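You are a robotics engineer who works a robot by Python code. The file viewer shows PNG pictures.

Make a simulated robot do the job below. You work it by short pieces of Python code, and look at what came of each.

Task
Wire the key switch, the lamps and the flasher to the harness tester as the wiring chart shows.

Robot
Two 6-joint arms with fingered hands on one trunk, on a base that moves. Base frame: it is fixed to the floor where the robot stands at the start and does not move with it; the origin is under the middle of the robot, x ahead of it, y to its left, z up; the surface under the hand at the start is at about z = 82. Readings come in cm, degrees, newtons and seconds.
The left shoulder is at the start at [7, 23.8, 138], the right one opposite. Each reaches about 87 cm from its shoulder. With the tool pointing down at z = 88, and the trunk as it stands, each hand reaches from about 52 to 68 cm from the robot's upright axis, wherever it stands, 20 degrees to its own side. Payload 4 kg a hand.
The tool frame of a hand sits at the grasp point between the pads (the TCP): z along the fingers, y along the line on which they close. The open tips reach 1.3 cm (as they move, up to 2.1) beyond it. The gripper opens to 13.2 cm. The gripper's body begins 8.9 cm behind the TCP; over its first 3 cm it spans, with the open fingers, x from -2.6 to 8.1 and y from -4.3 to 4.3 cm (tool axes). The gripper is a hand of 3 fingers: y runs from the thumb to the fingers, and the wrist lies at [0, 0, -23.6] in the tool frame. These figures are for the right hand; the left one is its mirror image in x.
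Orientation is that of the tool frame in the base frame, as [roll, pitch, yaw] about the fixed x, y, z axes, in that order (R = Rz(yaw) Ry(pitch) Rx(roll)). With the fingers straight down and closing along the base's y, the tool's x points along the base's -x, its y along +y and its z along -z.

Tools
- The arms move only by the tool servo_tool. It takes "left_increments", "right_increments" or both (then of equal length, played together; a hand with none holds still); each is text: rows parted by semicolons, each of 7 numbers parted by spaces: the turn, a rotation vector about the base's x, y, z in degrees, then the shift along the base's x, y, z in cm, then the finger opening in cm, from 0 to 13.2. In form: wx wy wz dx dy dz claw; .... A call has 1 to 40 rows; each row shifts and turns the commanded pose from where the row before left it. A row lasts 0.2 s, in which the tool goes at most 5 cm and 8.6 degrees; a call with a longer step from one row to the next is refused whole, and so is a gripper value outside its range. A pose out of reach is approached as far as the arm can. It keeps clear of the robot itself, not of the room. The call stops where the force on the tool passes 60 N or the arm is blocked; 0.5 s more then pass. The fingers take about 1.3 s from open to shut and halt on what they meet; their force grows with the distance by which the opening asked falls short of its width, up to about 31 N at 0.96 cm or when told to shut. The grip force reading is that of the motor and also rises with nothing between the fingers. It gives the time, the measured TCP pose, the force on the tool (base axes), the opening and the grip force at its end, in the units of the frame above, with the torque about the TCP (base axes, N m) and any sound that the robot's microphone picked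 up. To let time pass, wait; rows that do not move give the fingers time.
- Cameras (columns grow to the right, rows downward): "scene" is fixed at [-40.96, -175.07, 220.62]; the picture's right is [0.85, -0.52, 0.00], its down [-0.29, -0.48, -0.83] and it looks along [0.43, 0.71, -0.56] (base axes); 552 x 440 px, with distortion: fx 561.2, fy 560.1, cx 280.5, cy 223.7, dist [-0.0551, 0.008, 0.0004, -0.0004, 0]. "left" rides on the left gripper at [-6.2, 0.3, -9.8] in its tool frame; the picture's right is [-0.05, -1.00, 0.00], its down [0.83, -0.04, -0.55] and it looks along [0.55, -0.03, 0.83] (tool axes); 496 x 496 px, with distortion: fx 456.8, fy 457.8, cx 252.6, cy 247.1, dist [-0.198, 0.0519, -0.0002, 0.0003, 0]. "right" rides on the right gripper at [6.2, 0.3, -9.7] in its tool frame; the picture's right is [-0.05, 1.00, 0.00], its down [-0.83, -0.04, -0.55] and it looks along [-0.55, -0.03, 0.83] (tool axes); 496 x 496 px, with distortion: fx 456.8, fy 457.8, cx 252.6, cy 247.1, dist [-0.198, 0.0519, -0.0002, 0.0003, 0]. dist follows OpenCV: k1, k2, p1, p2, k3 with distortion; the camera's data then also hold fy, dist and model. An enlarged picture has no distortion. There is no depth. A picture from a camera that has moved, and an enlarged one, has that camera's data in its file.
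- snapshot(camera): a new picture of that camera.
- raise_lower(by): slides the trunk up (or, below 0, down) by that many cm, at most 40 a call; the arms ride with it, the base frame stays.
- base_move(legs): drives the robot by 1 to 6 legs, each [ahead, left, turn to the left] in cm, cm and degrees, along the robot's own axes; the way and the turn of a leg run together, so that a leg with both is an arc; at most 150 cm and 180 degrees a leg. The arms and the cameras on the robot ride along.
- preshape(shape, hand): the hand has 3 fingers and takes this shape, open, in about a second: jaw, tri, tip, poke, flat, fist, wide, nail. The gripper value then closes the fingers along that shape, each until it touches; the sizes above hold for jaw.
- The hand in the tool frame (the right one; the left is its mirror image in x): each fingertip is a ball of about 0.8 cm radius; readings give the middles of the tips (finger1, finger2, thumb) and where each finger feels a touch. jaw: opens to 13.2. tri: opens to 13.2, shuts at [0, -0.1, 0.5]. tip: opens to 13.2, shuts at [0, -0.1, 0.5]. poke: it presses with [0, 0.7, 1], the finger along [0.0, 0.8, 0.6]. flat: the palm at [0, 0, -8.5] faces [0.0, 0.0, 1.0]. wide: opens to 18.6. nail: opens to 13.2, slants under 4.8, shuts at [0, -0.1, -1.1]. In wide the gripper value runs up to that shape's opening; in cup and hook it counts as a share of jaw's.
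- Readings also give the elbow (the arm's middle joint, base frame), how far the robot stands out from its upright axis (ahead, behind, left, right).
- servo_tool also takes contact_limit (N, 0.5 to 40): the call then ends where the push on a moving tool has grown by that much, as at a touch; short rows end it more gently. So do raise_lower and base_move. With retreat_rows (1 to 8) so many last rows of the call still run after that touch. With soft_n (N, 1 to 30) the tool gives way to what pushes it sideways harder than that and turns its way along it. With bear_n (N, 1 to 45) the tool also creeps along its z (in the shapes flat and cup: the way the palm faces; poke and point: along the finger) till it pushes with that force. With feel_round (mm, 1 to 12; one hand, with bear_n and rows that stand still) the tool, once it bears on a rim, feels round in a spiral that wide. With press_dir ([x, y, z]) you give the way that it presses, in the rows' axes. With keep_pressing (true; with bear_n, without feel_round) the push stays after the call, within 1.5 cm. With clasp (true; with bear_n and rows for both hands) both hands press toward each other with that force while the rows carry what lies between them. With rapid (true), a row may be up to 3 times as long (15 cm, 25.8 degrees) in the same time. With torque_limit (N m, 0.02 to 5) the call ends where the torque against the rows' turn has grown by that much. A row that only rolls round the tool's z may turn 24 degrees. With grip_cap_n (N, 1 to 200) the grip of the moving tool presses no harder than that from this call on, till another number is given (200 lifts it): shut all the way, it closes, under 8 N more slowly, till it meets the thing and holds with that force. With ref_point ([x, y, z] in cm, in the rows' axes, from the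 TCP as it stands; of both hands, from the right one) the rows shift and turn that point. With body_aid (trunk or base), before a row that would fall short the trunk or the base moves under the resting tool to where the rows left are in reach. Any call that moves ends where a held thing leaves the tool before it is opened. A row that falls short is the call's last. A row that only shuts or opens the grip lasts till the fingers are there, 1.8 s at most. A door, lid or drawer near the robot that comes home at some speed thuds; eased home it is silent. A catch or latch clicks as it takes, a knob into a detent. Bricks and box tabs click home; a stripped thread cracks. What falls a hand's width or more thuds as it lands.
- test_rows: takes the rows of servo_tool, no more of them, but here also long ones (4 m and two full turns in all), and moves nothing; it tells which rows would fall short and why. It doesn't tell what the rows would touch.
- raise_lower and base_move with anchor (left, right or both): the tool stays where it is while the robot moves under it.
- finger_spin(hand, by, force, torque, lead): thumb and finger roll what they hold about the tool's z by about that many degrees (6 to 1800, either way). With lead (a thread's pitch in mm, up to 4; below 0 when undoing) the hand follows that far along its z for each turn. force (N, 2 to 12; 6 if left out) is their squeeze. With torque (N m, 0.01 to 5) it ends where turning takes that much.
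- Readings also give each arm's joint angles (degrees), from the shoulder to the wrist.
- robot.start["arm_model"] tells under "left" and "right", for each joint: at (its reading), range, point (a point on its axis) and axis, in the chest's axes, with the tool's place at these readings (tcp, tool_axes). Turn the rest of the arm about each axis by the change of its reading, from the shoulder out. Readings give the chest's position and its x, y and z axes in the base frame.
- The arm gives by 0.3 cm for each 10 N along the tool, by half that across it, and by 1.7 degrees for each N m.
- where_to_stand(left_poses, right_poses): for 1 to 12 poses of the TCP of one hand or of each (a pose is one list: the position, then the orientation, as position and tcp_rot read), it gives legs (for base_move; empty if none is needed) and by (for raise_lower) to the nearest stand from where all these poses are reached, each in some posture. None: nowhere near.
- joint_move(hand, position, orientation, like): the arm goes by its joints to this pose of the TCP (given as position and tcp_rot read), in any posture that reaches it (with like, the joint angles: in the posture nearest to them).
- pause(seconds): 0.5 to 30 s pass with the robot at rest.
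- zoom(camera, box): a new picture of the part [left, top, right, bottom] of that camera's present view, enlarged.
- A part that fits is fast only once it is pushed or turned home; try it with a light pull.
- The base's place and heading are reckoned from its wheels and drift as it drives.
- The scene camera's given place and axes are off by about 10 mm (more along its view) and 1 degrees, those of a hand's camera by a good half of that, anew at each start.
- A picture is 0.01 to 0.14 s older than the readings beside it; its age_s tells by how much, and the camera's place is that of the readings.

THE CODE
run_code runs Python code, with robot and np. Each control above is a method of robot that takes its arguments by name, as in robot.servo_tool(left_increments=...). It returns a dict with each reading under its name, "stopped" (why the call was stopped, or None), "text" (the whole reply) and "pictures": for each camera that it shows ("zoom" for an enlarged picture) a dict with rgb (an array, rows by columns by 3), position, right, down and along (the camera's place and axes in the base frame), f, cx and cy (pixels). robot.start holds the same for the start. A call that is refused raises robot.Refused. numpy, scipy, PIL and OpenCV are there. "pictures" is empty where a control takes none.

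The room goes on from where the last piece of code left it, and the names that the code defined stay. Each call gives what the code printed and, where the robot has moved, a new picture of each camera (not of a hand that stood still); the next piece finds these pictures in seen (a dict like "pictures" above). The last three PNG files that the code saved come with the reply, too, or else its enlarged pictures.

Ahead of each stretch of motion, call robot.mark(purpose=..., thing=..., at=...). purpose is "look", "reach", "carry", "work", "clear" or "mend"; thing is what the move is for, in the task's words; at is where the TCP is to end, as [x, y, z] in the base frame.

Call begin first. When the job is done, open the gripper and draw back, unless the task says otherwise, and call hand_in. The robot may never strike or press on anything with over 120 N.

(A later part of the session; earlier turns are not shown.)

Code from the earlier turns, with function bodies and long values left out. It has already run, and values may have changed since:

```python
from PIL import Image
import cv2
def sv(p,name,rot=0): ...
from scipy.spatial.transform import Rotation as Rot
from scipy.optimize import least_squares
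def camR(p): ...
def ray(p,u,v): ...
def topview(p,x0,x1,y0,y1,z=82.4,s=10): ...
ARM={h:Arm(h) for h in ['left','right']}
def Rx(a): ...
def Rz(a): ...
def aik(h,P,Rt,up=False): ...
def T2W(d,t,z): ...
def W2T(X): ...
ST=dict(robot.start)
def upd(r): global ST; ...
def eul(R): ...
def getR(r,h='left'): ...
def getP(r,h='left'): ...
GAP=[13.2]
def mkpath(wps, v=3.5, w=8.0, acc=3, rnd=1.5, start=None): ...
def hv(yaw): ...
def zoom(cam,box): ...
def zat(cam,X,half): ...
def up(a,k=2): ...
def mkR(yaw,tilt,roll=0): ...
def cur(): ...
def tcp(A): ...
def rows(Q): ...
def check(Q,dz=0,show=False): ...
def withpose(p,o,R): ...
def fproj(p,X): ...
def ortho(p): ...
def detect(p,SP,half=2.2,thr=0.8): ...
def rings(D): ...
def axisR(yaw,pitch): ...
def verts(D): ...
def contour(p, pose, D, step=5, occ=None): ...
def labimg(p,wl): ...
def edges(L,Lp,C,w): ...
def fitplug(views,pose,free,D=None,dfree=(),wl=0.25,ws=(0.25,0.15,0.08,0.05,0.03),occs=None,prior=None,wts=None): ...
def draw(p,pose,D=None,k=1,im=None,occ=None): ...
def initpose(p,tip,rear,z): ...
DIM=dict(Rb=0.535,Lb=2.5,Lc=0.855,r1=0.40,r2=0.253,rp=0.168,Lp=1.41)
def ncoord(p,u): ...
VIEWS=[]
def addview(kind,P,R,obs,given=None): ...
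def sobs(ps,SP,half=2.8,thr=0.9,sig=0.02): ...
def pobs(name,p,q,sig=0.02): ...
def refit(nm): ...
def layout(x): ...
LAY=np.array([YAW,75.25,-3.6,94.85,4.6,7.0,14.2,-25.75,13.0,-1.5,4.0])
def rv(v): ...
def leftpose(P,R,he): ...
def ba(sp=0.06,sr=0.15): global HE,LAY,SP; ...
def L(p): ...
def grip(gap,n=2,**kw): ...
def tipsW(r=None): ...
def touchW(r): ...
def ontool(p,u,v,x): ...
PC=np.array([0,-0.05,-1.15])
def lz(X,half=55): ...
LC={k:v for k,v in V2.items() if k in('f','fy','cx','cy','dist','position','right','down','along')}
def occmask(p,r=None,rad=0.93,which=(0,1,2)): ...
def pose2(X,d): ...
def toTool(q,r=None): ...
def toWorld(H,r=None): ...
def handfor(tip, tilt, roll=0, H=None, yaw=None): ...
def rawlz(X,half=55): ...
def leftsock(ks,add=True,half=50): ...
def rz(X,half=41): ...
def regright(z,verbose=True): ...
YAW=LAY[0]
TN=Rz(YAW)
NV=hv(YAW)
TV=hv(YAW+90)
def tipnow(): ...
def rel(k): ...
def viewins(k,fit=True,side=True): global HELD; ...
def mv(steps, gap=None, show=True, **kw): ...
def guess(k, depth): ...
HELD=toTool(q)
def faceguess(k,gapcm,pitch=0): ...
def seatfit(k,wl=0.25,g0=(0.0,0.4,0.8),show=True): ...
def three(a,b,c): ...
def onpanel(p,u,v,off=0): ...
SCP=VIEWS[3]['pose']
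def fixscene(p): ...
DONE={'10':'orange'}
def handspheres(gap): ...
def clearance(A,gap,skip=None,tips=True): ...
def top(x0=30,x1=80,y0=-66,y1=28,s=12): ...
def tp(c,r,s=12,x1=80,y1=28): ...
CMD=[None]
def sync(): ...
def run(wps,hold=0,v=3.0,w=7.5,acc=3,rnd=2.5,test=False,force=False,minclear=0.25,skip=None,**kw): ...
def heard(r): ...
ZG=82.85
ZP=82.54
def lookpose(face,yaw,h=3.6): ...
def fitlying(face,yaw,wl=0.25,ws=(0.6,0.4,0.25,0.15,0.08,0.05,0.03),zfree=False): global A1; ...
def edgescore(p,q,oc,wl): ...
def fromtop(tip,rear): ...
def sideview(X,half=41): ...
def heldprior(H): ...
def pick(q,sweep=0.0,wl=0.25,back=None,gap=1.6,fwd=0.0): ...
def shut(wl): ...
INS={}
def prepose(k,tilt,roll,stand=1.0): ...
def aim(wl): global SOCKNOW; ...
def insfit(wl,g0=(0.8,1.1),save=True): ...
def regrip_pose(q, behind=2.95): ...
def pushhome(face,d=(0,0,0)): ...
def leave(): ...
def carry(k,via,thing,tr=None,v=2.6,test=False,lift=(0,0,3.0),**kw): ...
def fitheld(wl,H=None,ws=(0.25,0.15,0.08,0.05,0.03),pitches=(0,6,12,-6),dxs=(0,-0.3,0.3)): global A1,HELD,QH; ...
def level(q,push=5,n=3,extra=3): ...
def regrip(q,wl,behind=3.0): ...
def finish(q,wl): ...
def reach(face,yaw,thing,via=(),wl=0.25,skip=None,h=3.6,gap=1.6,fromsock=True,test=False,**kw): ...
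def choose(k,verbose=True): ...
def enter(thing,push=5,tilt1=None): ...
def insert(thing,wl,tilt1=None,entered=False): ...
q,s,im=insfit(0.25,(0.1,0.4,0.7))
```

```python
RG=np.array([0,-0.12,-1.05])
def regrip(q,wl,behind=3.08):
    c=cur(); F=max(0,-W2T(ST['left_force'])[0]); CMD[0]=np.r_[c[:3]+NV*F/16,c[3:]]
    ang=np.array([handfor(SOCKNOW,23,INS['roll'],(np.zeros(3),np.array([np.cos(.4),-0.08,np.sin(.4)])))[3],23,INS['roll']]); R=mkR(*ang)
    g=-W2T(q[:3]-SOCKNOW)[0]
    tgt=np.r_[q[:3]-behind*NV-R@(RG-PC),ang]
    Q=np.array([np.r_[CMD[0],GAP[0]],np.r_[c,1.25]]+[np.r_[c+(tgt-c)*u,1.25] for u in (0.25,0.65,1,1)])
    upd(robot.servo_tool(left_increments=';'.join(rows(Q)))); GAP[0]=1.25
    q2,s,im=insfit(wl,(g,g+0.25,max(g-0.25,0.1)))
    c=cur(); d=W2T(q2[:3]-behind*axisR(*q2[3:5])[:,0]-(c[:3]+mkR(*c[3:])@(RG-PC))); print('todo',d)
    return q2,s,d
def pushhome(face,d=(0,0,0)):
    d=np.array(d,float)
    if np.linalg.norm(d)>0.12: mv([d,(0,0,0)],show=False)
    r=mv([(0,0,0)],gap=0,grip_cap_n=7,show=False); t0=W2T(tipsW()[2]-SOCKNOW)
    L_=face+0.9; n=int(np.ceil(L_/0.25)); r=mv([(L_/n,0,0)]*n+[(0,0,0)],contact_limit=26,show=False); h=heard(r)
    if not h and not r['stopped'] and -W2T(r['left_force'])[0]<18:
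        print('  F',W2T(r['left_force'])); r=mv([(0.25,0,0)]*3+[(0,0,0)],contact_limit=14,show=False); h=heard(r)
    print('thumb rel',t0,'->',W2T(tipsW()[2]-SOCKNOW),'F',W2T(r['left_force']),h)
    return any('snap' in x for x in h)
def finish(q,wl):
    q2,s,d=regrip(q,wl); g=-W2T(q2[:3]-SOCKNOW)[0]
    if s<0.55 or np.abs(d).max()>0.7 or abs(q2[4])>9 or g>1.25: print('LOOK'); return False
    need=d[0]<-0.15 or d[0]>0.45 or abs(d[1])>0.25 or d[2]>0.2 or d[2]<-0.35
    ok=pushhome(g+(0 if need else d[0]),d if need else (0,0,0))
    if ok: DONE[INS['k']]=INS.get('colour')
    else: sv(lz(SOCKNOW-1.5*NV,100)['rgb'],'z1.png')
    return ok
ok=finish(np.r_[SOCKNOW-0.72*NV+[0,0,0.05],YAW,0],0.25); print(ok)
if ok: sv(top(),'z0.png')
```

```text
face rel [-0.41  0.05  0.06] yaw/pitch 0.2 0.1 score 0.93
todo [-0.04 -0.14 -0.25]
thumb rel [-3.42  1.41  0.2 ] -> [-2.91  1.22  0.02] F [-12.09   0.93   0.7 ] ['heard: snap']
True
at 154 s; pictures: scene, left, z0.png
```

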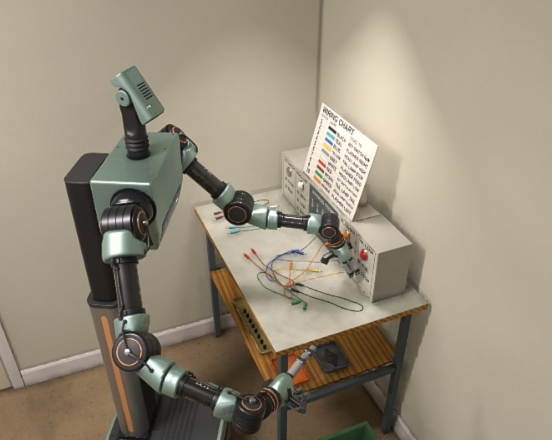

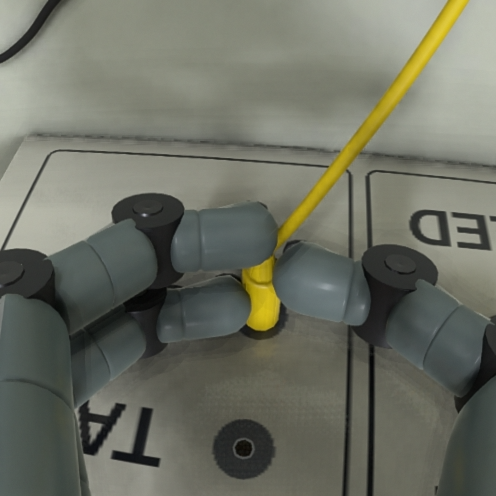

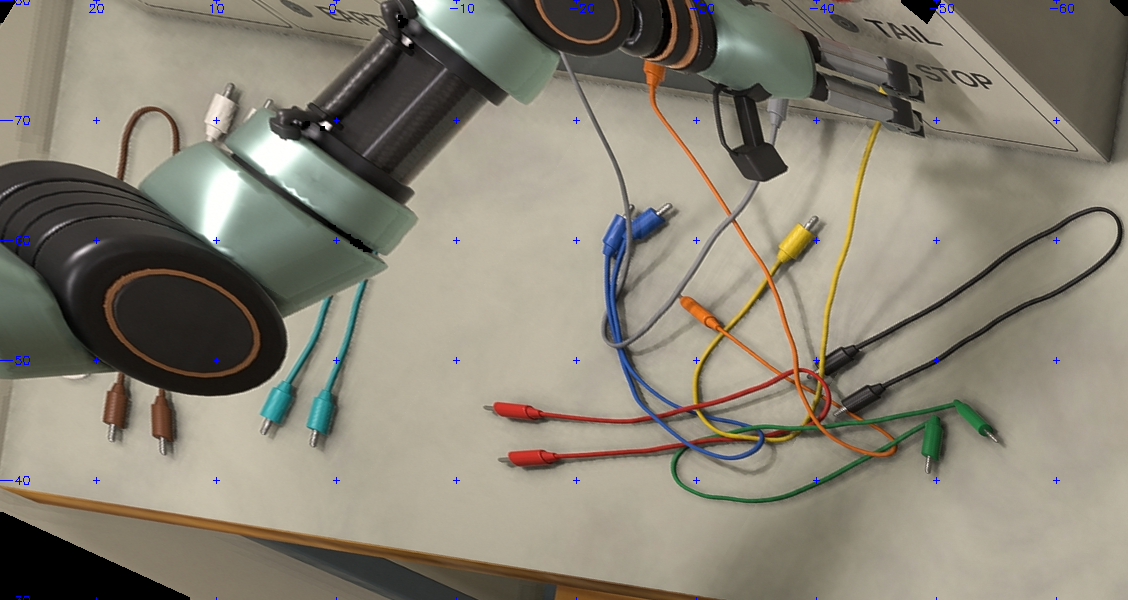

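```python
z=zat('scene',[46,-39,82.4],37); sv(up(z['rgb'])[120:800],'z0.png')
for nm,a,b in (('A',(1004,445),(953,400)),('B',(928,473),(935,418))):
    f,y=fromtop(a,b); print(nm,f,y,[ (yy,check([np.r_[f[:2]-1.9*hv(y)[:2],zz,yy,0,0]],dz)) for yy in (y,) for zz,dz in((ZG,0),(ZG+6,0),(ZG+6,5))])
```

```text
A [ 44.15 -54.27  82.54] 228.57633437499734 [(np.float64(228.57633437499734), (-4.4, (0, array([  27.,  -15.,   56.,  -13.,  -83., -176.])))), (np.float64(228.57633437499734), (-6.6, (0, array([  25.,  -17.,   69.,  -15.,  -94., -179.])))), (np.float64(228.57633437499734), (-4.8, (0, array([  26.,  -15.,   58.,  -13.,  -85., -177.]))))]
B [ 41.91 -49.5   82.54] 172.74680538727455 [(np.float64(172.74680538727455), (8.4, (0, array([ 19., -15.,  67., -14., -87., 125.])))), (np.float64(172.74680538727455), (6.2, (0, array([ 18., -17.,  79., -16., -97., 123.])))), (np.float64(172.74680538727455), (8.0, (0, array([ 19., -15.,  69., -14., -89., 125.]))))]
at 154 s; pictures: z0.png
```

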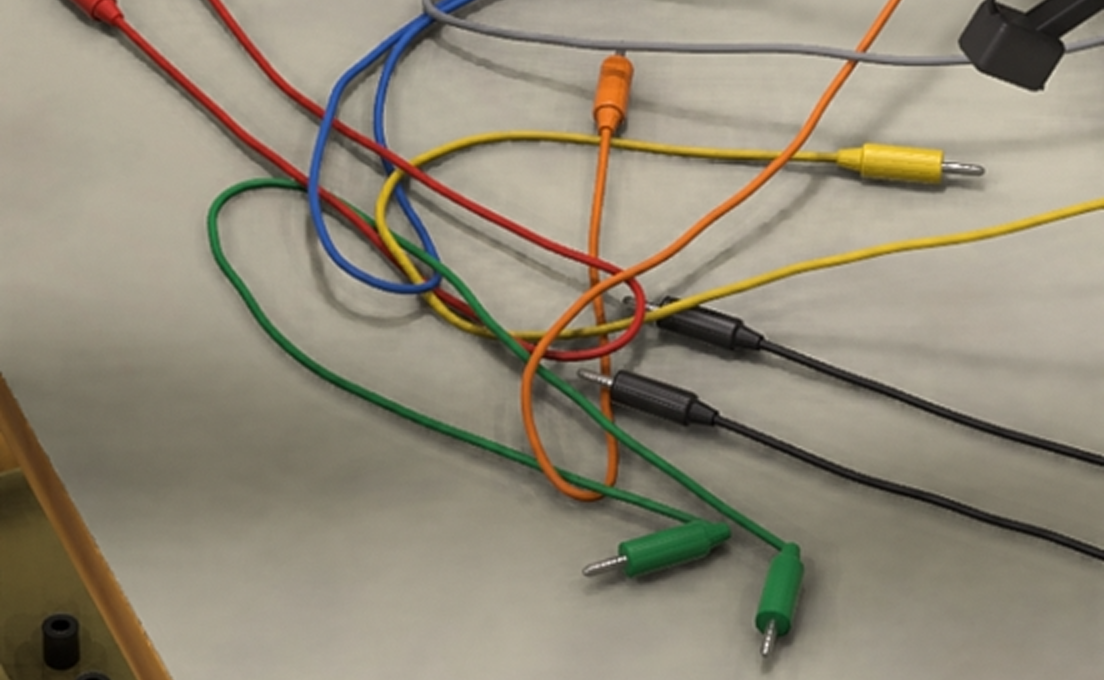

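```python
face,yaw=fromtop((1004,445),(953,400)); yh=-120
LP=np.r_[face[:2]-1.2*hv(yh)[:2],ZG+3.6,yh,0,0,2.3]
w=leave()+[np.r_[T2W(60,-44,93),-65,5,0,2.3],np.r_[LP[:2],LP[2]+2.5,LP[3:]],LP]
robot.mark(purpose='reach',thing='green lead, first plug',at=list(tcp(np.r_[LP[:2],ZG,LP[3:6]]).round(1)))
run(w,skip='STOP',hold=1); print(ST['left_joint angles'])
q=fitlying(face,yaw); im=draw(A1,q,occ=occmask(A1))
def plan(q,hands=(),half=7,s=30,cam=None):
    # plan view round a lying plug from the hand camera, with fingertip footprints
    p=L(dict(robot.snapshot(camera='left')['pictures']['left'],P=getP(ST),R=getR(ST))) if cam is None else cam
    c=q[:2]-1.5*hv(q[3])[:2]; im=topview(p,c[0]-half,c[0]+half,c[1]-half,c[1]+half,ZP-0.1,s).copy()
    for A,col in zip(hands,[(255,0,0),(0,255,255),(255,255,0)]):
        for sp in handspheres(A[6]):
            if sp[2]>-2.0:
                X=tcp(A)+mkR(*A[3:6])@sp[:3]; cv2.circle(im,(int((c[1]+half-X[1])*s),int((c[0]+half-X[0])*s)),int(sp[3]*s*0.9),col,1)
    return cv2.resize(im,(496,496))
sv(np.hstack([im,plan(q,[np.r_[q[:2]-1.9*hv(yh)[:2],ZG,yh,0,0,2.0]]),sideview(SP['STOP']-2*NV)]),'z0.png')
```

```text
t 157.4 22 rows err [ 3.2   0.37  4.46 23.7   2.1  -0.1 ] F [-0.3, -0.9, 1.5] gap 2.2 stop None []
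[27.5, -14.1, 0.0, 70.0, -10.7, -96.7, -144.5]
lying [ 43.97 -54.24  82.54 225.89   0.  ] score 0.87 free fit [ 43.96 -54.23  82.61 225.28   3.67] 0.89
at 157 s; pictures: scene, left, z0.png
```

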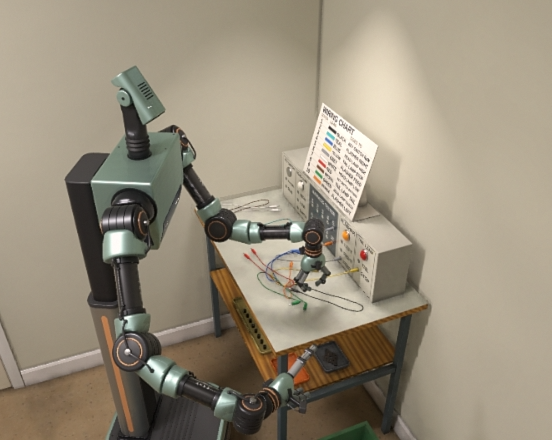

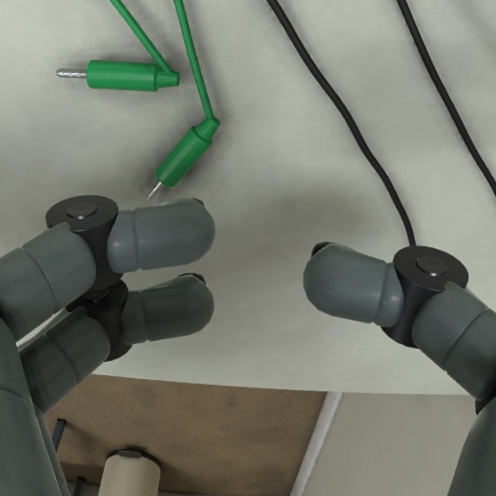

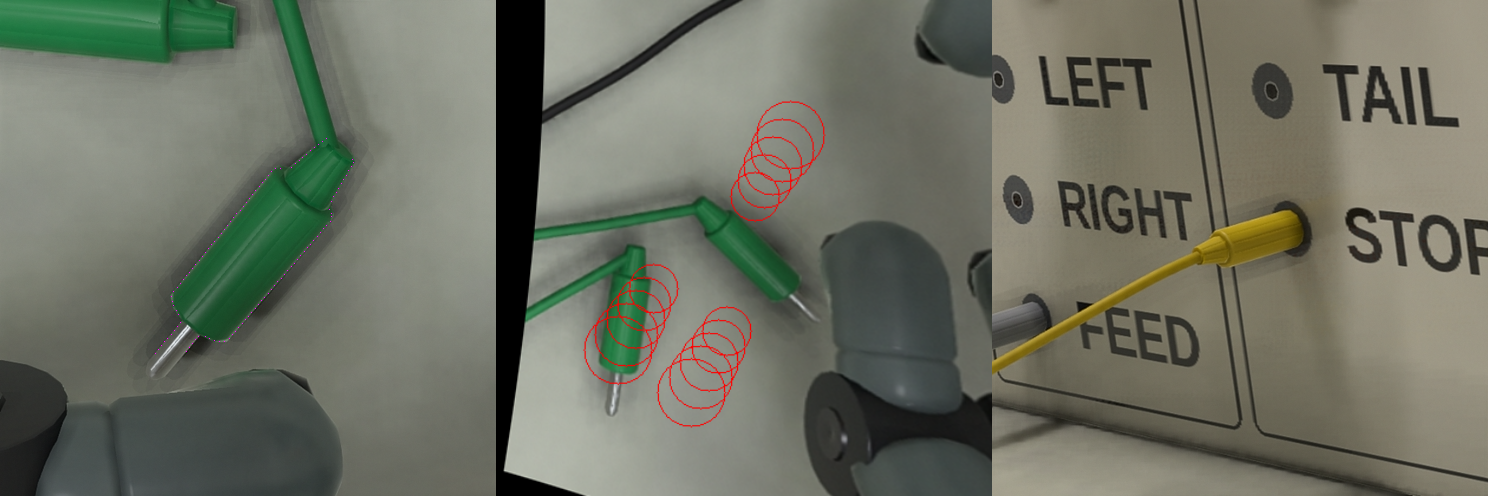

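```python
print(ST['text'][-700:]); print(ST['stopped'], cur())
```

```text
_position: [17.7, -93.51, 103.88]
right_tcp_rot: [-104.1, -0.1, -71.3]
right_force: [0.4, 0.2, -0.4]
right_torque: [-0.03, 0.02, 0.06]
right_finger_gap: 13.2
right_gripper_force: 0.1
right_shape: jaw
right_fingertips: [[1.18, 7.43, 0.49], [-1.23, 7.41, 0.48], [-0.01, -7.42, 0.33]]
right_joint angles: [9.6, 45.0, 0.0, 65.6, -57.6, 71.0, -93.7]
right_elbow: [-20.77, -74.56, 116.33]
left joints allow a turn about the tool's z of: [20.0, -310.0]
trunk travel left (down, up): [-82.8, 11.2]
robot x, y, heading: [-4.53, -28.66, -36.4]
stands out: [62.9, 26.7, 30.2, 63.4]
chest position: [-4.03, -29.18, 138.09]
chest axes: [[0.8023, -0.5969, -0.0024], [0.5969, 0.8023, 0.0015], [0.001, -0.0026, 1.0]]
None [ 47.95 -52.86  90.91 -96.3    2.1   -0.1 ]
at 157 s; pictures: none, as the robot has not moved
```

```python
print(ST['text'][:520])
r=robot.snapshot(camera='left'); print([k for k in r if k!='pictures'], r['text'][:300]); p=r['pictures']['left']; print(p['position'], leftpose(getP(ST),getR(ST),np.zeros(6))[0])
```

```text
clock: 157.4
left_position: [47.89, -52.9, 89.76]
left_tcp_rot: [179.9, -2.1, -96.3]
left_force: [-0.3, -0.9, 1.5]
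left_torque: [0.03, 0.03, -0.01]
left_finger_gap: 2.2
left_gripper_force: 0.1
left_shape: nail
left_fingertips: [[-1.13, 1.86, -1.09], [1.11, 1.97, -1.07], [0.02, -2.02, -1.19]]
left_joint angles: [27.5, -14.1, 0.0, 70.0, -10.7, -96.7, -144.5]
left_elbow: [24.73, -30.51, 111.7]
left hand out of reach, approached as far as the arm can: row 16 (row 16: the arm would meet the robot's body; short by 0.7 cm
['stopped', 'text', 'taken'] taken
[ 48.34 -46.37  99.28] [ 48.29 -46.27  99.37]
at 157 s; pictures: none, as the robot has not moved
```

```python
def run(wps,hold=0,v=3.0,w=7.5,acc=3,rnd=2.5,test=False,force=False,minclear=0.25,skip=None,**kw):
    Q=mkpath(wps,v,w,acc,rnd,start=CMD[0]); Q=np.r_[Q,np.repeat(Q[-1:],hold,0)]; rs=rows(Q)
    cl=[clearance(A,A[6],skip) for A in Q[1:]]; m={n:round(float(min(c[n] for c in cl)),2) for n in cl[0]}; mg=check(Q[1:])
    tt=robot.test_rows(left_increments=';'.join(rs[:40]))['text']; okr=tt.startswith('every row')
    bad=(not okr) or min(m.values())<minclear
    if test or bad: print('rows',len(rs),'margin',mg,m,tt.split('\nleft fingertips')[0][:500])
    if test: return Q
    if bad and not force: raise RuntimeError('path not clear')
    for i in range(0,len(rs),40):
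        r=upd(robot.servo_tool(left_increments=';'.join(rs[i:i+40]),**kw))
        if r['stopped']: break
    GAP[0]=Q[-1,6]; err=cur()-Q[-1,:6]; err[3]=(err[3]+180)%360-180; CMD[0]=cur() if (r['stopped'] or np.abs(err[:3]).max()>0.45) else Q[-1,:6].copy()
    print('t',r['clock'],len(rs),'rows err',err,'F',r['left_force'],'gap',r['left_finger_gap'],'stop',r['stopped'] and r['stopped'][:90],heard(r),[l[:200] for l in r['text'].split('\n') if 'reach' in l]); return r
sync(); G=np.r_[q[:2]-1.0*hv(yh)[:2],ZG,yh,0,0,2.0]
run([G+[0,0,4,0,0,0,0],G],test=True)
def P6(A): return [float(x) for x in np.r_[tcp(A),eul(mkR(*A[3:6]))].round(1)]
GB=np.r_[43.8,-49.7,ZG,173,0,0]
print(robot.where_to_stand(left_poses=[P6(G),P6(G+[0,0,6,0,0,0,0]),P6(GB),P6(GB+[0,0,6,0,0,0])])['text'])
```

```text
rows 8 margin (5.7, (4, array([  25.,  -17.,   65.,  -15.,  -90., -165.]))) {'panel': 13.66, 'lamp': 12.23, 'plug': 9.0} left hand would fall short: row 2, 3, 4, 5 (row 2: the arm would meet the robot's body; short by 0.8 cm and 3.0 degrees; the last pose is in reach with the trunk moved by 5.0 cm; with body_aid the robot looks for a place from which the rows are in reach)
legs: [[7.5, 0.0, 0.0], [0.0, 0.0, -15.0]]
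by: 0.0
at 157 s; pictures: scene
```

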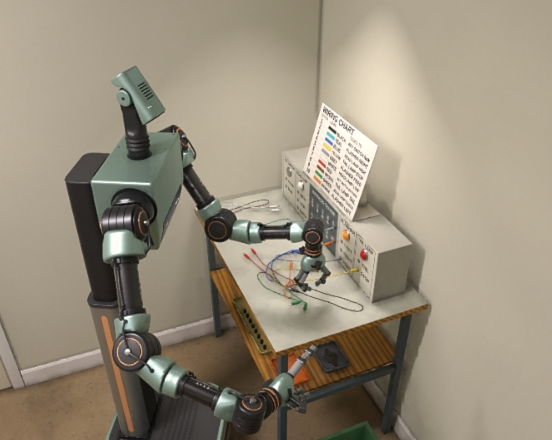

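```python
RZ0=103.94; RP0=[np.array(VIEWS[2]['pose'][0]),np.array(VIEWS[2]['pose'][1])]
def rz(X,half=41):
    ps=(RP0[0]+[0,0,ST['right_position'][2]-RZ0],RP0[1])
    p=withpose(LC,*ps); u=np.clip(fproj(p,X),half,496-half)
    return withpose(zoom('right',[u[0]-half,u[1]-half,u[0]+half,u[1]+half]),*ps)
def trunk(by,anchor=True):
    r=upd(robot.raise_lower(by=by,anchor='left') if anchor else robot.raise_lower(by=by)); print('trunk',r['chest position'],r['stopped'],cur(),r['right_position']); sync()
trunk(5.5)
Q=run([G+[0,0,3.6,0,0,0,0],G],test=True)
```

```text
trunk [-3.93, -29.19, 143.51] None [ 48.01 -53.01  90.91 -96.     2.1   -0.1 ] [17.76, -93.64, 109.49]
rows 8 margin (7.6, (4, array([  27.,  -15.,   51.,  -14.,  -79., -162.]))) {'panel': 13.58, 'lamp': 12.16, 'plug': 9.0} left hand would fall short: row 4, 5 (row 4: the arm would meet the robot's body; short by 1.4 cm and 6.0 degrees; another posture of the arm reaches the last pose; with body_aid the robot looks for a place from which the rows are in reach)
at 159 s; pictures: scene, right
```

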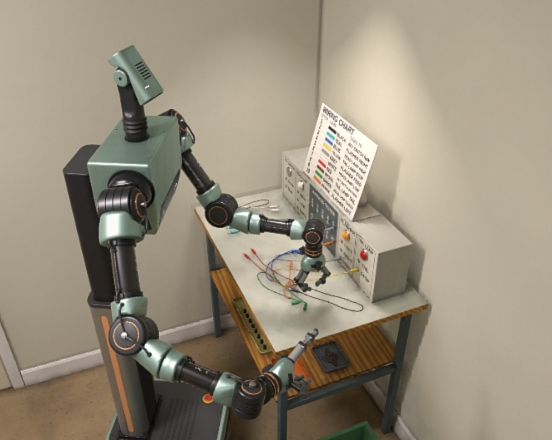

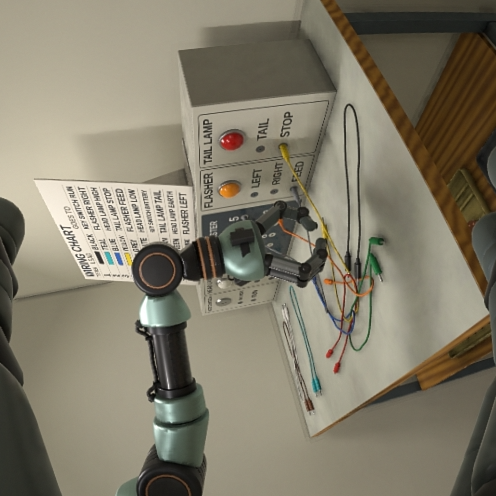

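```python
TG={'greenA':[np.r_[46,-56,z_,-120,0,0] for z_ in(ZG,ZG+5)],'greenB':[np.r_[43.5,-49.7,z_,173,0,0] for z_ in(ZG,ZG+5)],'black':[np.r_[47,-45,z_,117,0,0] for z_ in(ZG,ZG+5)],
'brown':[np.r_[45.7,y_,z_,178,0,0] for z_ in(ZG,ZG+5) for y_ in (14,18)],'teal':[np.r_[46,4,z_,165,0,0] for z_ in(ZG,ZG+5)],'red':[np.r_[42,-16.5,z_,88,0,0] for z_ in(ZG,ZG+5)],'white':[np.r_[69,9,z_,-22,0,0] for z_ in(ZG,ZG+5)]}
for k in ('EARTH','HIGH','RUN','BATTERY','TAIL','LEFT','1','4','9'): TG[k]=[np.r_[SP[k]-3*NV,YAW-5,t_,-10] for t_ in(13,24)]
def marg(A,sh,turn,ch):
    b=np.array(ST['robot x, y, heading']); Rb=Rz(b[2]+turn); pc=np.r_[b[:2],ch]+Rz(b[2])@np.r_[sh,0]+Rb@np.array([0.75,0,0])
    qs=[q for q in aik('left',Rb.T@(tcp(A)-pc),Rb.T@mkR(*A[3:6])) if q[4]<0]
    if not qs: return -99
    q=qs[0]; return min(ARM['left'].margin(q),(q[1]+13)*1.5,q[2]-18,75-q[1])
for sh,turn in [((0,0),0),((0,-6),0),((3,-6),0),((0,0),-7),((4,0),-9),((-3,-5),0)]:
    print(sh,turn,{k:[ch for ch in (126,130,134,138,143) if min(marg(A,sh,turn,ch) for A in v)>1] for k,v in TG.items() if k not in('TAIL','LEFT','1','4','9','HIGH')})
```

```text
(0, 0) 0 {'greenA': [], 'greenB': [], 'black': [130, 134, 138, 143], 'brown': [], 'teal': [], 'red': [130, 134, 138, 143], 'white': [126, 130], 'EARTH': [126, 130, 134], 'RUN': [], 'BATTERY': []}
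(0, -6) 0 {'greenA': [138, 143], 'greenB': [130, 134, 138, 143], 'black': [130, 134, 138, 143], 'brown': [143], 'teal': [143], 'red': [134, 138, 143], 'white': [], 'EARTH': [], 'RUN': [], 'BATTERY': []}
(3, -6) 0 {'greenA': [143], 'greenB': [134, 138, 143], 'black': [134, 138, 143], 'brown': [], 'teal': [], 'red': [138, 143], 'white': [], 'EARTH': [126], 'RUN': [], 'BATTERY': []}
(0, 0) -7 {'greenA': [134, 138, 143], 'greenB': [130, 134, 138, 143], 'black': [134, 138, 143], 'brown': [], 'teal': [], 'red': [138, 143], 'white': [], 'EARTH': [134], 'RUN': [], 'BATTERY': []}
(4, 0) -9 {'greenA': [138, 143], 'greenB': [134, 138, 143], 'black': [134, 138, 143], 'brown': [], 'teal': [], 'red': [143], 'white': [], 'EARTH': [138], 'RUN': [], 'BATTERY': []}
(-3, -5) 0 {'greenA': [138], 'greenB': [130, 134, 138, 143], 'black': [130, 134, 138, 143], 'brown': [143], 'teal': [143], 'red': [130, 134, 138, 143], 'white': [], 'EARTH': [], 'RUN': [], 'BATTERY': []}
at 159 s; pictures: none, as the robot has not moved
```

```python
RR0=Rot.from_euler('xyz',[-104.1,-0.1,-71.4],degrees=True).as_matrix(); PR0=np.array([17.74,-93.39,103.95])
RHE=(RR0.T@(RP0[0]-PR0),RR0.T@RP0[1])
def rpose(): return getP(ST,'right')+getR(ST,'right')@RHE[0],getR(ST,'right')@RHE[1]
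def rz(X,half=41):
    ps=rpose(); p=withpose(LC,*ps); u=np.clip(fproj(p,X),half,496-half)
    return withpose(zoom('right',[u[0]-half,u[1]-half,u[0]+half,u[1]+half]),*ps)
def shiftmap(dx,dy,dyaw,about):
    global SP,SCP,YAW,TN,NV,TV,LAY
    R=Rz(dyaw); f=lambda X:R@(X-about)+about+[dx,dy,0]
    old=SP['1']; SP={k:f(v) for k,v in SP.items()}; SCP=(f(SCP[0]),R@SCP[1])
    YAW+=dyaw; TN=Rz(YAW); NV=hv(YAW); TV=hv(YAW+90); LAY=LAY.copy(); LAY[0]=YAW; LAY[1]=SP['1']@NV; LAY[2]=SP['1']@TV
def register(apply=True):
    obs={}
    for k in ('TAIL','LEFT','3','LOW'):
        z=rz(SP[k],48)
        for kk,v in detect(z,SP,2.4,0.9).items():
            if kk not in DONE: obs[kk]=camR(z).T@ray(z,*v[0])[1]
    o,Rc=rpose(); c0=SP['8'].copy(); ks=list(obs)
    def f(x):
        X=(np.array([SP[k] for k in ks])-c0)@Rz(x[2]).T+c0+[x[0],x[1],0]; v=(X-o-x[3:6])@(rv(x[6:9])@Rc); n=np.linalg.norm(v,axis=1)[:,None]
        return np.r_[((v/n-np.array([obs[k] for k in ks]))*n/0.03).ravel(),x[:2]/0.5,x[2]/0.5,x[3:6]/0.08,x[6:9]/0.08]
    s=least_squares(f,np.zeros(9),loss='soft_l1'); print('register',ks,'shift d,t',W2T(np.r_[s.x[:2],0])[:2],'yaw',round(s.x[2],2),'cam',s.x[3:])
    if apply and len(ks)>=3: shiftmap(*s.x[:3],c0)
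def base(leg,anchor=None,**kw):
    r=upd(robot.base_move(legs=[list(leg)],anchor=anchor,**kw) if anchor else robot.base_move(legs=[list(leg)],**kw)); print('base',r['robot x, y, heading'],r['stopped'],cur(),r['left_force']); sync()
register(False)
robot.mark(purpose='reach',thing='green lead, first plug',at=list(tcp(G).round(1)))
base([0,-6,0]); register()
q=fitlying(q[:3],q[3]); G=np.r_[q[:2]-1.0*hv(yh)[:2],ZG,yh,0,0,2.0]
Q=run([G+[0,0,3.6,0,0,0,0],G,G+[3,-2,0,0,0,0,0]],test=True)
G0=np.r_[q[:2]+0.35*hv(yh)[:2]+0.2*hv(yh+90)[:2],ZG,yh,0,0,2.2]; G1=np.r_[q[:2]-1.7*hv(yh)[:2]+3.2*hv(yh+90)[:2],ZG,yh,0,0,2.2]
sv(np.hstack([draw(A1,q,occ=occmask(A1)),plan(q,[G0,G1])]),'z0.png')
```

```text
register ['RIGHT', 'TAIL', '8', 'LEFT', 'LOW', 'BATTERY', 'RUN'] shift d,t [-0.07 -0.07] yaw 0.14 cam [ 0.    0.   -0.01 -0.    0.   -0.  ]
base [-7.63, -33.67, -36.6] None [ 44.31 -57.98  90.86 -96.01   2.1   -0.2 ] [1.0, 0.1, 0.9]
register ['LEFT', 'RIGHT', 'TAIL', '8', 'BATTERY', 'RUN'] shift d,t [-0.02  0.22] yaw 0.18 cam [-0.   -0.01 -0.03  0.09  0.01 -0.01]
lying [ 44.11 -54.17  82.54 226.14   0.  ] score 0.76 free fit [ 44.11 -54.2   82.35 226.43  -2.01] 0.76
rows 9 margin (4.4, (5, array([  28.,   -8.,   47.,   -7.,  -75., -168.]))) {'panel': 14.04, 'lamp': 14.61, 'plug': 9.0} every row is in reach
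at 160 s; pictures: scene, right, left, z0.png
```

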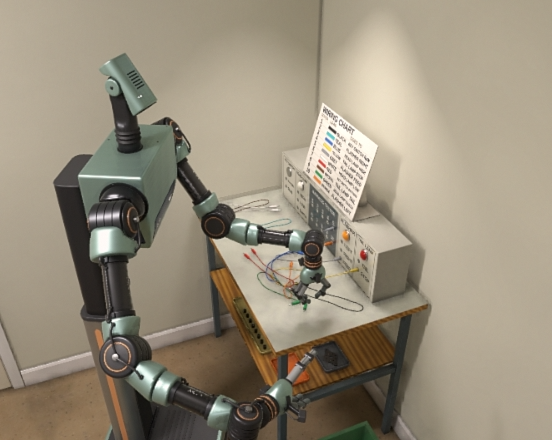

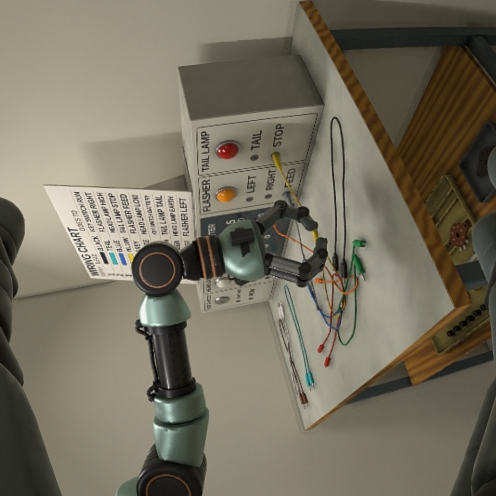

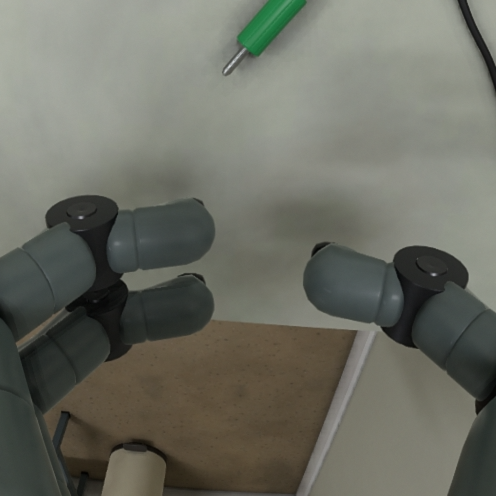

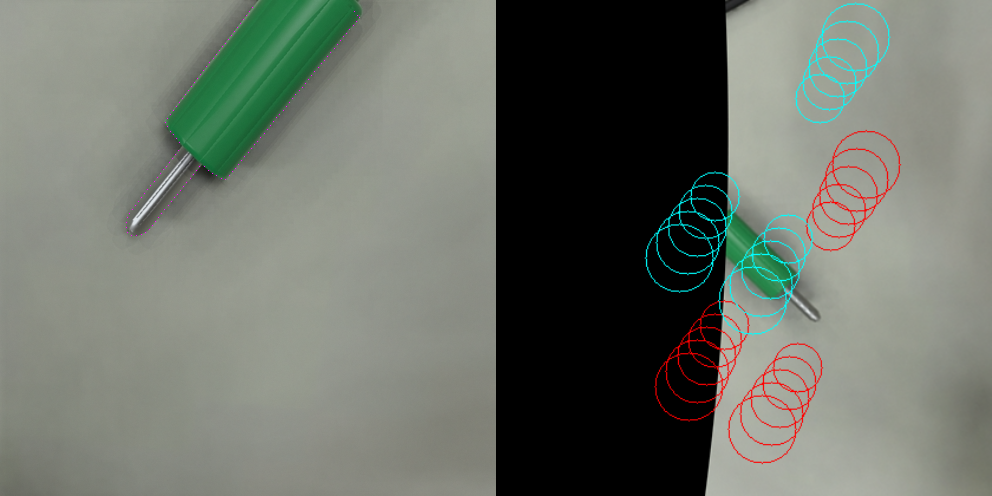

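```python
lat=hv(yh+90); h_=hv(yh); zz_=np.array([0,0,1.])
def W(A,d=(0,0,0),z=None,gap=None):
    B=np.array(A,float); B[:3]+=d
    if z is not None: B[2]=z
    if gap is not None: B[6]=gap
    return B
run([W(G0,z=86.0),W(G0,z=84.3)],v=1.8,acc=2,rnd=1.0)
run([W(G0,z=83.0),W(G0,1.2*lat-0.4*h_,z=83.0),W(G1,-0.6*lat,z=83.0),W(G1,z=83.0)],v=0.7,acc=2,rnd=0.5,hold=1)
c=cur(); q=fitlying(c[:3]+1.8*h_-0.5*lat,yh+3); 
sv(np.hstack([draw(A1,q,occ=occmask(A1)),plan(q,[np.r_[q[:2]-1.8*hv(q[3])[:2],ZG,q[3]-3,0,0,1.8]])]),'z0.png'); print(toTool(q))
```

```text
t 162.2 7 rows err [ 0.14  0.22 -0.04  0.2   0.2  -0.1 ] F [-1.3, 0.4, 0.9] gap 2.2 stop None [] []
t 164.9 11 rows err [ 0.14  0.31  0.11  0.2   0.2  -0.1 ] F [-0.5, -0.1, -0.4] gap 2.23 stop None [] []
lying [  46.99  -54.57   82.54 -114.83    0.  ] score 0.76 free fit [  47.12  -54.34   82.83 -114.43   -1.42] 0.87
(array([ 0.94,  0.42, -0.58]), array([ 1.  , -0.09,  0.  ]))
at 167 s; pictures: scene, left, z0.png
```

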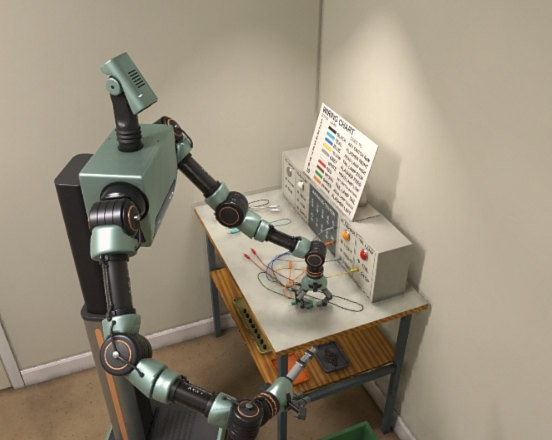

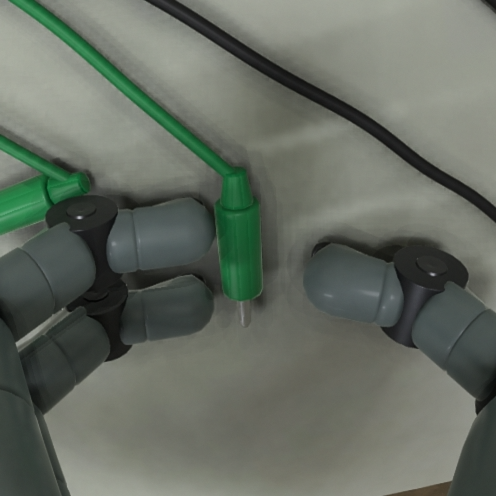

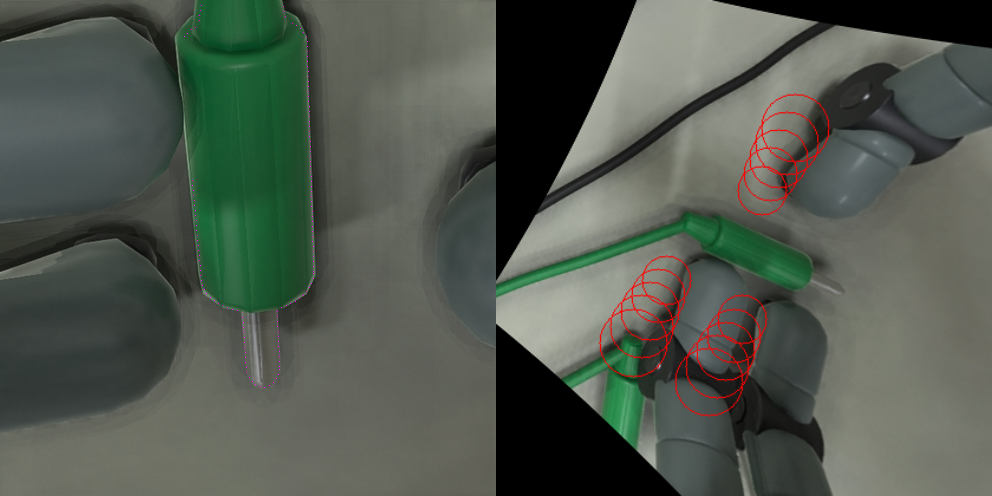

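```python
def down(gap):
    r=upd(robot.servo_tool(left_increments=';'.join([f'0 0 0 0 0 0 {gap}']*2),bear_n=3)); GAP[0]=gap
    print('down: tips z',tipsW()[:,2],'touch',r.get('left_touch'),'F',r['left_force']); sync(); return tipsW()[:,2].mean()<83.08
c=CMD[0]; run([np.r_[c[:3]-0.75*h_+0.35*lat-[0,0,0.1],c[3:],1.8]],v=0.5,acc=1)
INS['colour']='green'
if down(1.8) and shut(0.25):
    via=[(56,-43,95,0.35),(60,-30,100,0.8),(64,-17,95,1.0)]
    carry('9',via,'green plug to tester 9',test=True)
```

```text
t 168.4 3 rows err [-0.04 -0.04  0.07  0.    0.    0.  ] F [-0.2, 0.0, -0.5] gap 1.78 stop None [] []
down: tips z [82.65 82.69 82.71] touch [[-1.23, 1.56, -0.4], [1.1, 1.66, -0.28], [-0.04, -1.83, -0.31]] F [-0.4, -0.2, 2.2]
shut: gap 0.86 gf 5.0 [[-1.21, 1.21, -1.09], [1.2, 0.99, -1.14], [-0.02, -1.46, -1.18]]
held [ 1.09 -0.15 -0.98] yaw/pitch in hand [0.9  0.27] scores [(0.59, 0), (0.54, -8), (0.4, 6), (0.37, 12)]
9 (17, -24, {'panel': 0.47, 'lamp': 9.95, 'plug': 0.38})
rows 28 margin (-99.0, (26, None)) {'panel': 1.39, 'lamp': 10.67, 'plug': 1.24} every row is in reach
at 172 s; pictures: scene, left, z0.png
```

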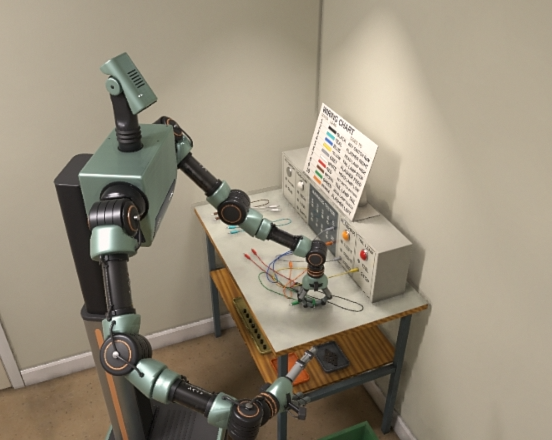

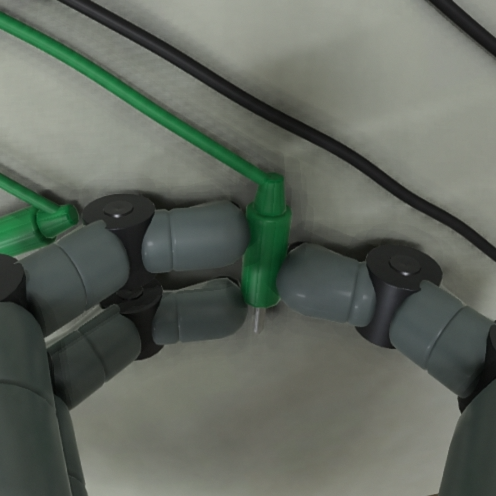

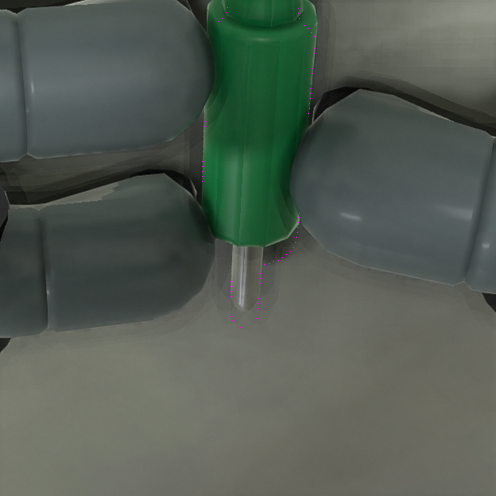

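```python
c=CMD[0]; GAP[0]=1.7; upd(robot.servo_tool(left_increments='0 0 0 0 0 0.15 1.7')); sync(); c=CMD[0]
run([np.r_[c[:3]-0.98*h_,c[3:],1.7]],v=0.5,acc=1)
if down(1.7) and shut(0.25): print('ok')
print(choose('9'))
```

```text
t 174.6 3 rows err [-0.    0.1  -0.17  0.    0.    0.  ] F [0.4, -0.4, -0.6] gap 1.72 stop None [] []
down: tips z [82.89 82.8  82.83] touch [[-1.18, 1.59, -0.32], [1.13, 1.58, -0.33], [-0.04, -1.68, -0.27]] F [-1.5, 0.3, 4.0]
shut: gap 0.7 gf 4.9 [[-1.17, 1.01, -1.14], [1.16, 1.08, -1.13], [-0.02, -1.36, -1.15]]
held [ 1.7  -0.19 -1.01] yaw/pitch in hand [ 2.9 -0.1] scores [(0.76, 0), (0.76, -1), (0.75, 0), (0.74, 0)]
ok
9 (17, -24, {'panel': 0.47, 'lamp': 9.95, 'plug': 0.38})
(17, -24)
at 177 s; pictures: scene, left, z0.png
```

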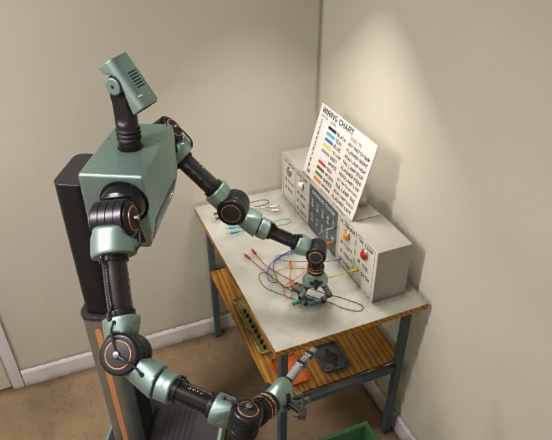

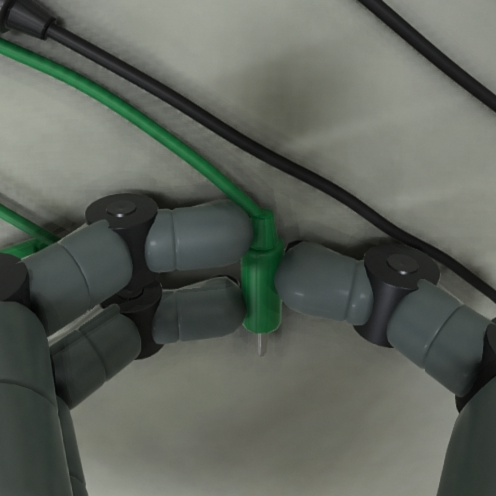

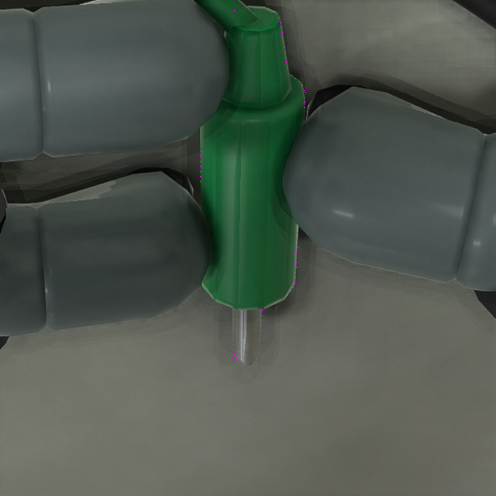

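```python
def handfor(tip,tilt,roll=0,H=None,yaw=None):
    # pin tip at tip; the panel normal lies in the plane in which the plug can pivot in the fingers
    H=H or HELD; y=YAW; m=np.cross(H[1],[0,0,1.])
    for _ in range(5):
        n=mkR(y,tilt,roll)@m; s=np.sign(n@TV); y+=np.degrees(np.arcsin((n@NV)*s/np.linalg.norm(n)))
    R=mkR(y,tilt,roll); return np.r_[tip-R@(H[0]+DIM['Lp']*H[1]-PC),y,tilt,roll]
tr=choose('9'); A=prepose('9',*tr); print(A, TN.T@mkR(*A[3:])@HELD[1])
robot.mark(purpose='carry',thing='green plug to tester 9',at=list(tcp(A).round(1)))
c=CMD[0]
run([np.r_[c[:2],c[2]+3.5,c[3:],0],np.r_[T2W(56,-41,96),-75,4,0,0],np.r_[T2W(60,-27,102),-30,10,-8,0]],v=2.6,acc=4,grip_cap_n=10)
trunk(-7,anchor=False); print(ST['left_finger_gap'])
```

```text
9 (17, -24, {'panel': 0.67, 'lamp': 9.81, 'plug': 0.32})
[ 68.25 -27.84  87.72 -11.82  17.   -24.  ] [0.96 0.11 0.24]
t 182.2 18 rows err [-0.32 -0.02 -0.08 -0.48 -0.    0.12] F [-1.4, -0.1, 0.2] gap 0.44 stop None [] []
trunk [-7.49, -34.0, 136.57] None [ 55.04 -35.78  95.   -30.05   9.99  -7.68] [14.05, -98.14, 102.66]
0.44
at 184 s; pictures: scene, right, left
```

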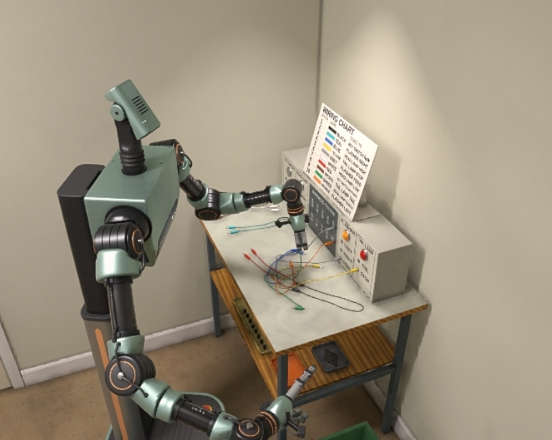

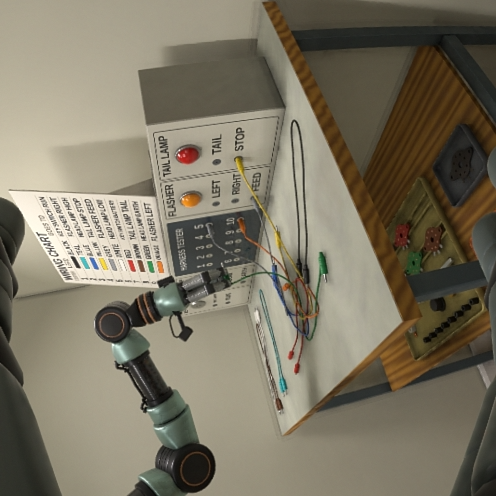

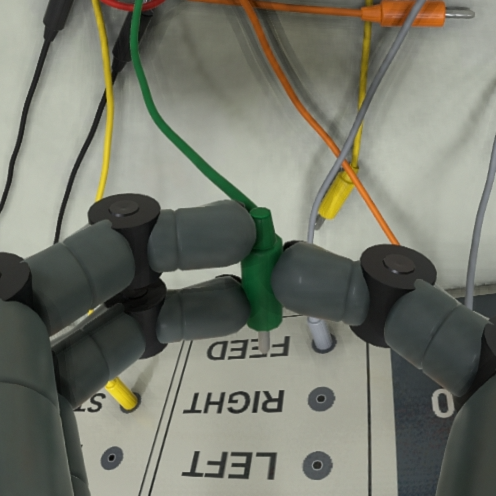

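```python
def approach(k,via,tr=None,v=2.4,side=(-2.5,0,1.0),test=False,**kw):
    tilt,roll=tr or choose(k); INS.update(k=k,tilt=tilt,roll=roll); A=prepose(k,tilt,roll); A[2]-=0.3; c=CMD[0]
    w=[np.r_[T2W(*p[:3]),c[3:]+(A[3:]-c[3:])*p[3],0] for p in via]+[np.r_[A[:3]+T2W(*side),A[3:],0],np.r_[A,0]]
    return run(w,v=v,acc=4,hold=1,test=test,**kw)
fitheld(0.25,HELD)
approach('9',[(61,-15,95.5,0.6),(65,-11.5,91.5,1)],side=(-2.2,1.5,0.6))
print(aim(0.25)); a=np.array(Image.open('z0.png')); sv(np.hstack([a,sideview(SP['9']-5*NV,60)]),'z0.png')
```

```text
held [ 1.78 -0.25 -0.84] yaw/pitch in hand [5.24 0.02] scores [(0.98, 0), (0.98, 0), (0.97, 0), (0.97, -1)]
9 (17, -24, {'panel': 0.67, 'lamp': 9.81, 'plug': 0.32})
t 187.1 17 rows err [ 0.05 -0.04  0.01 -0.34 -0.09 -0.04] F [-0.8, -0.2, 0.4] gap 0.43 stop None [] []
held [ 1.76 -0.26 -0.84] yaw/pitch in hand [ 5.53 -0.62] scores [(0.83, -1), (0.83, -1), (0.82, -1), (0.82, 0)]
socket 9 0.94 off model [-0.   -0.24  0.16] tip rel [-0.95  0.2  -0.23] plug yaw/pitch 6.0 12.5 gap 0.43
True
at 190 s; pictures: scene, left, z0.png
```

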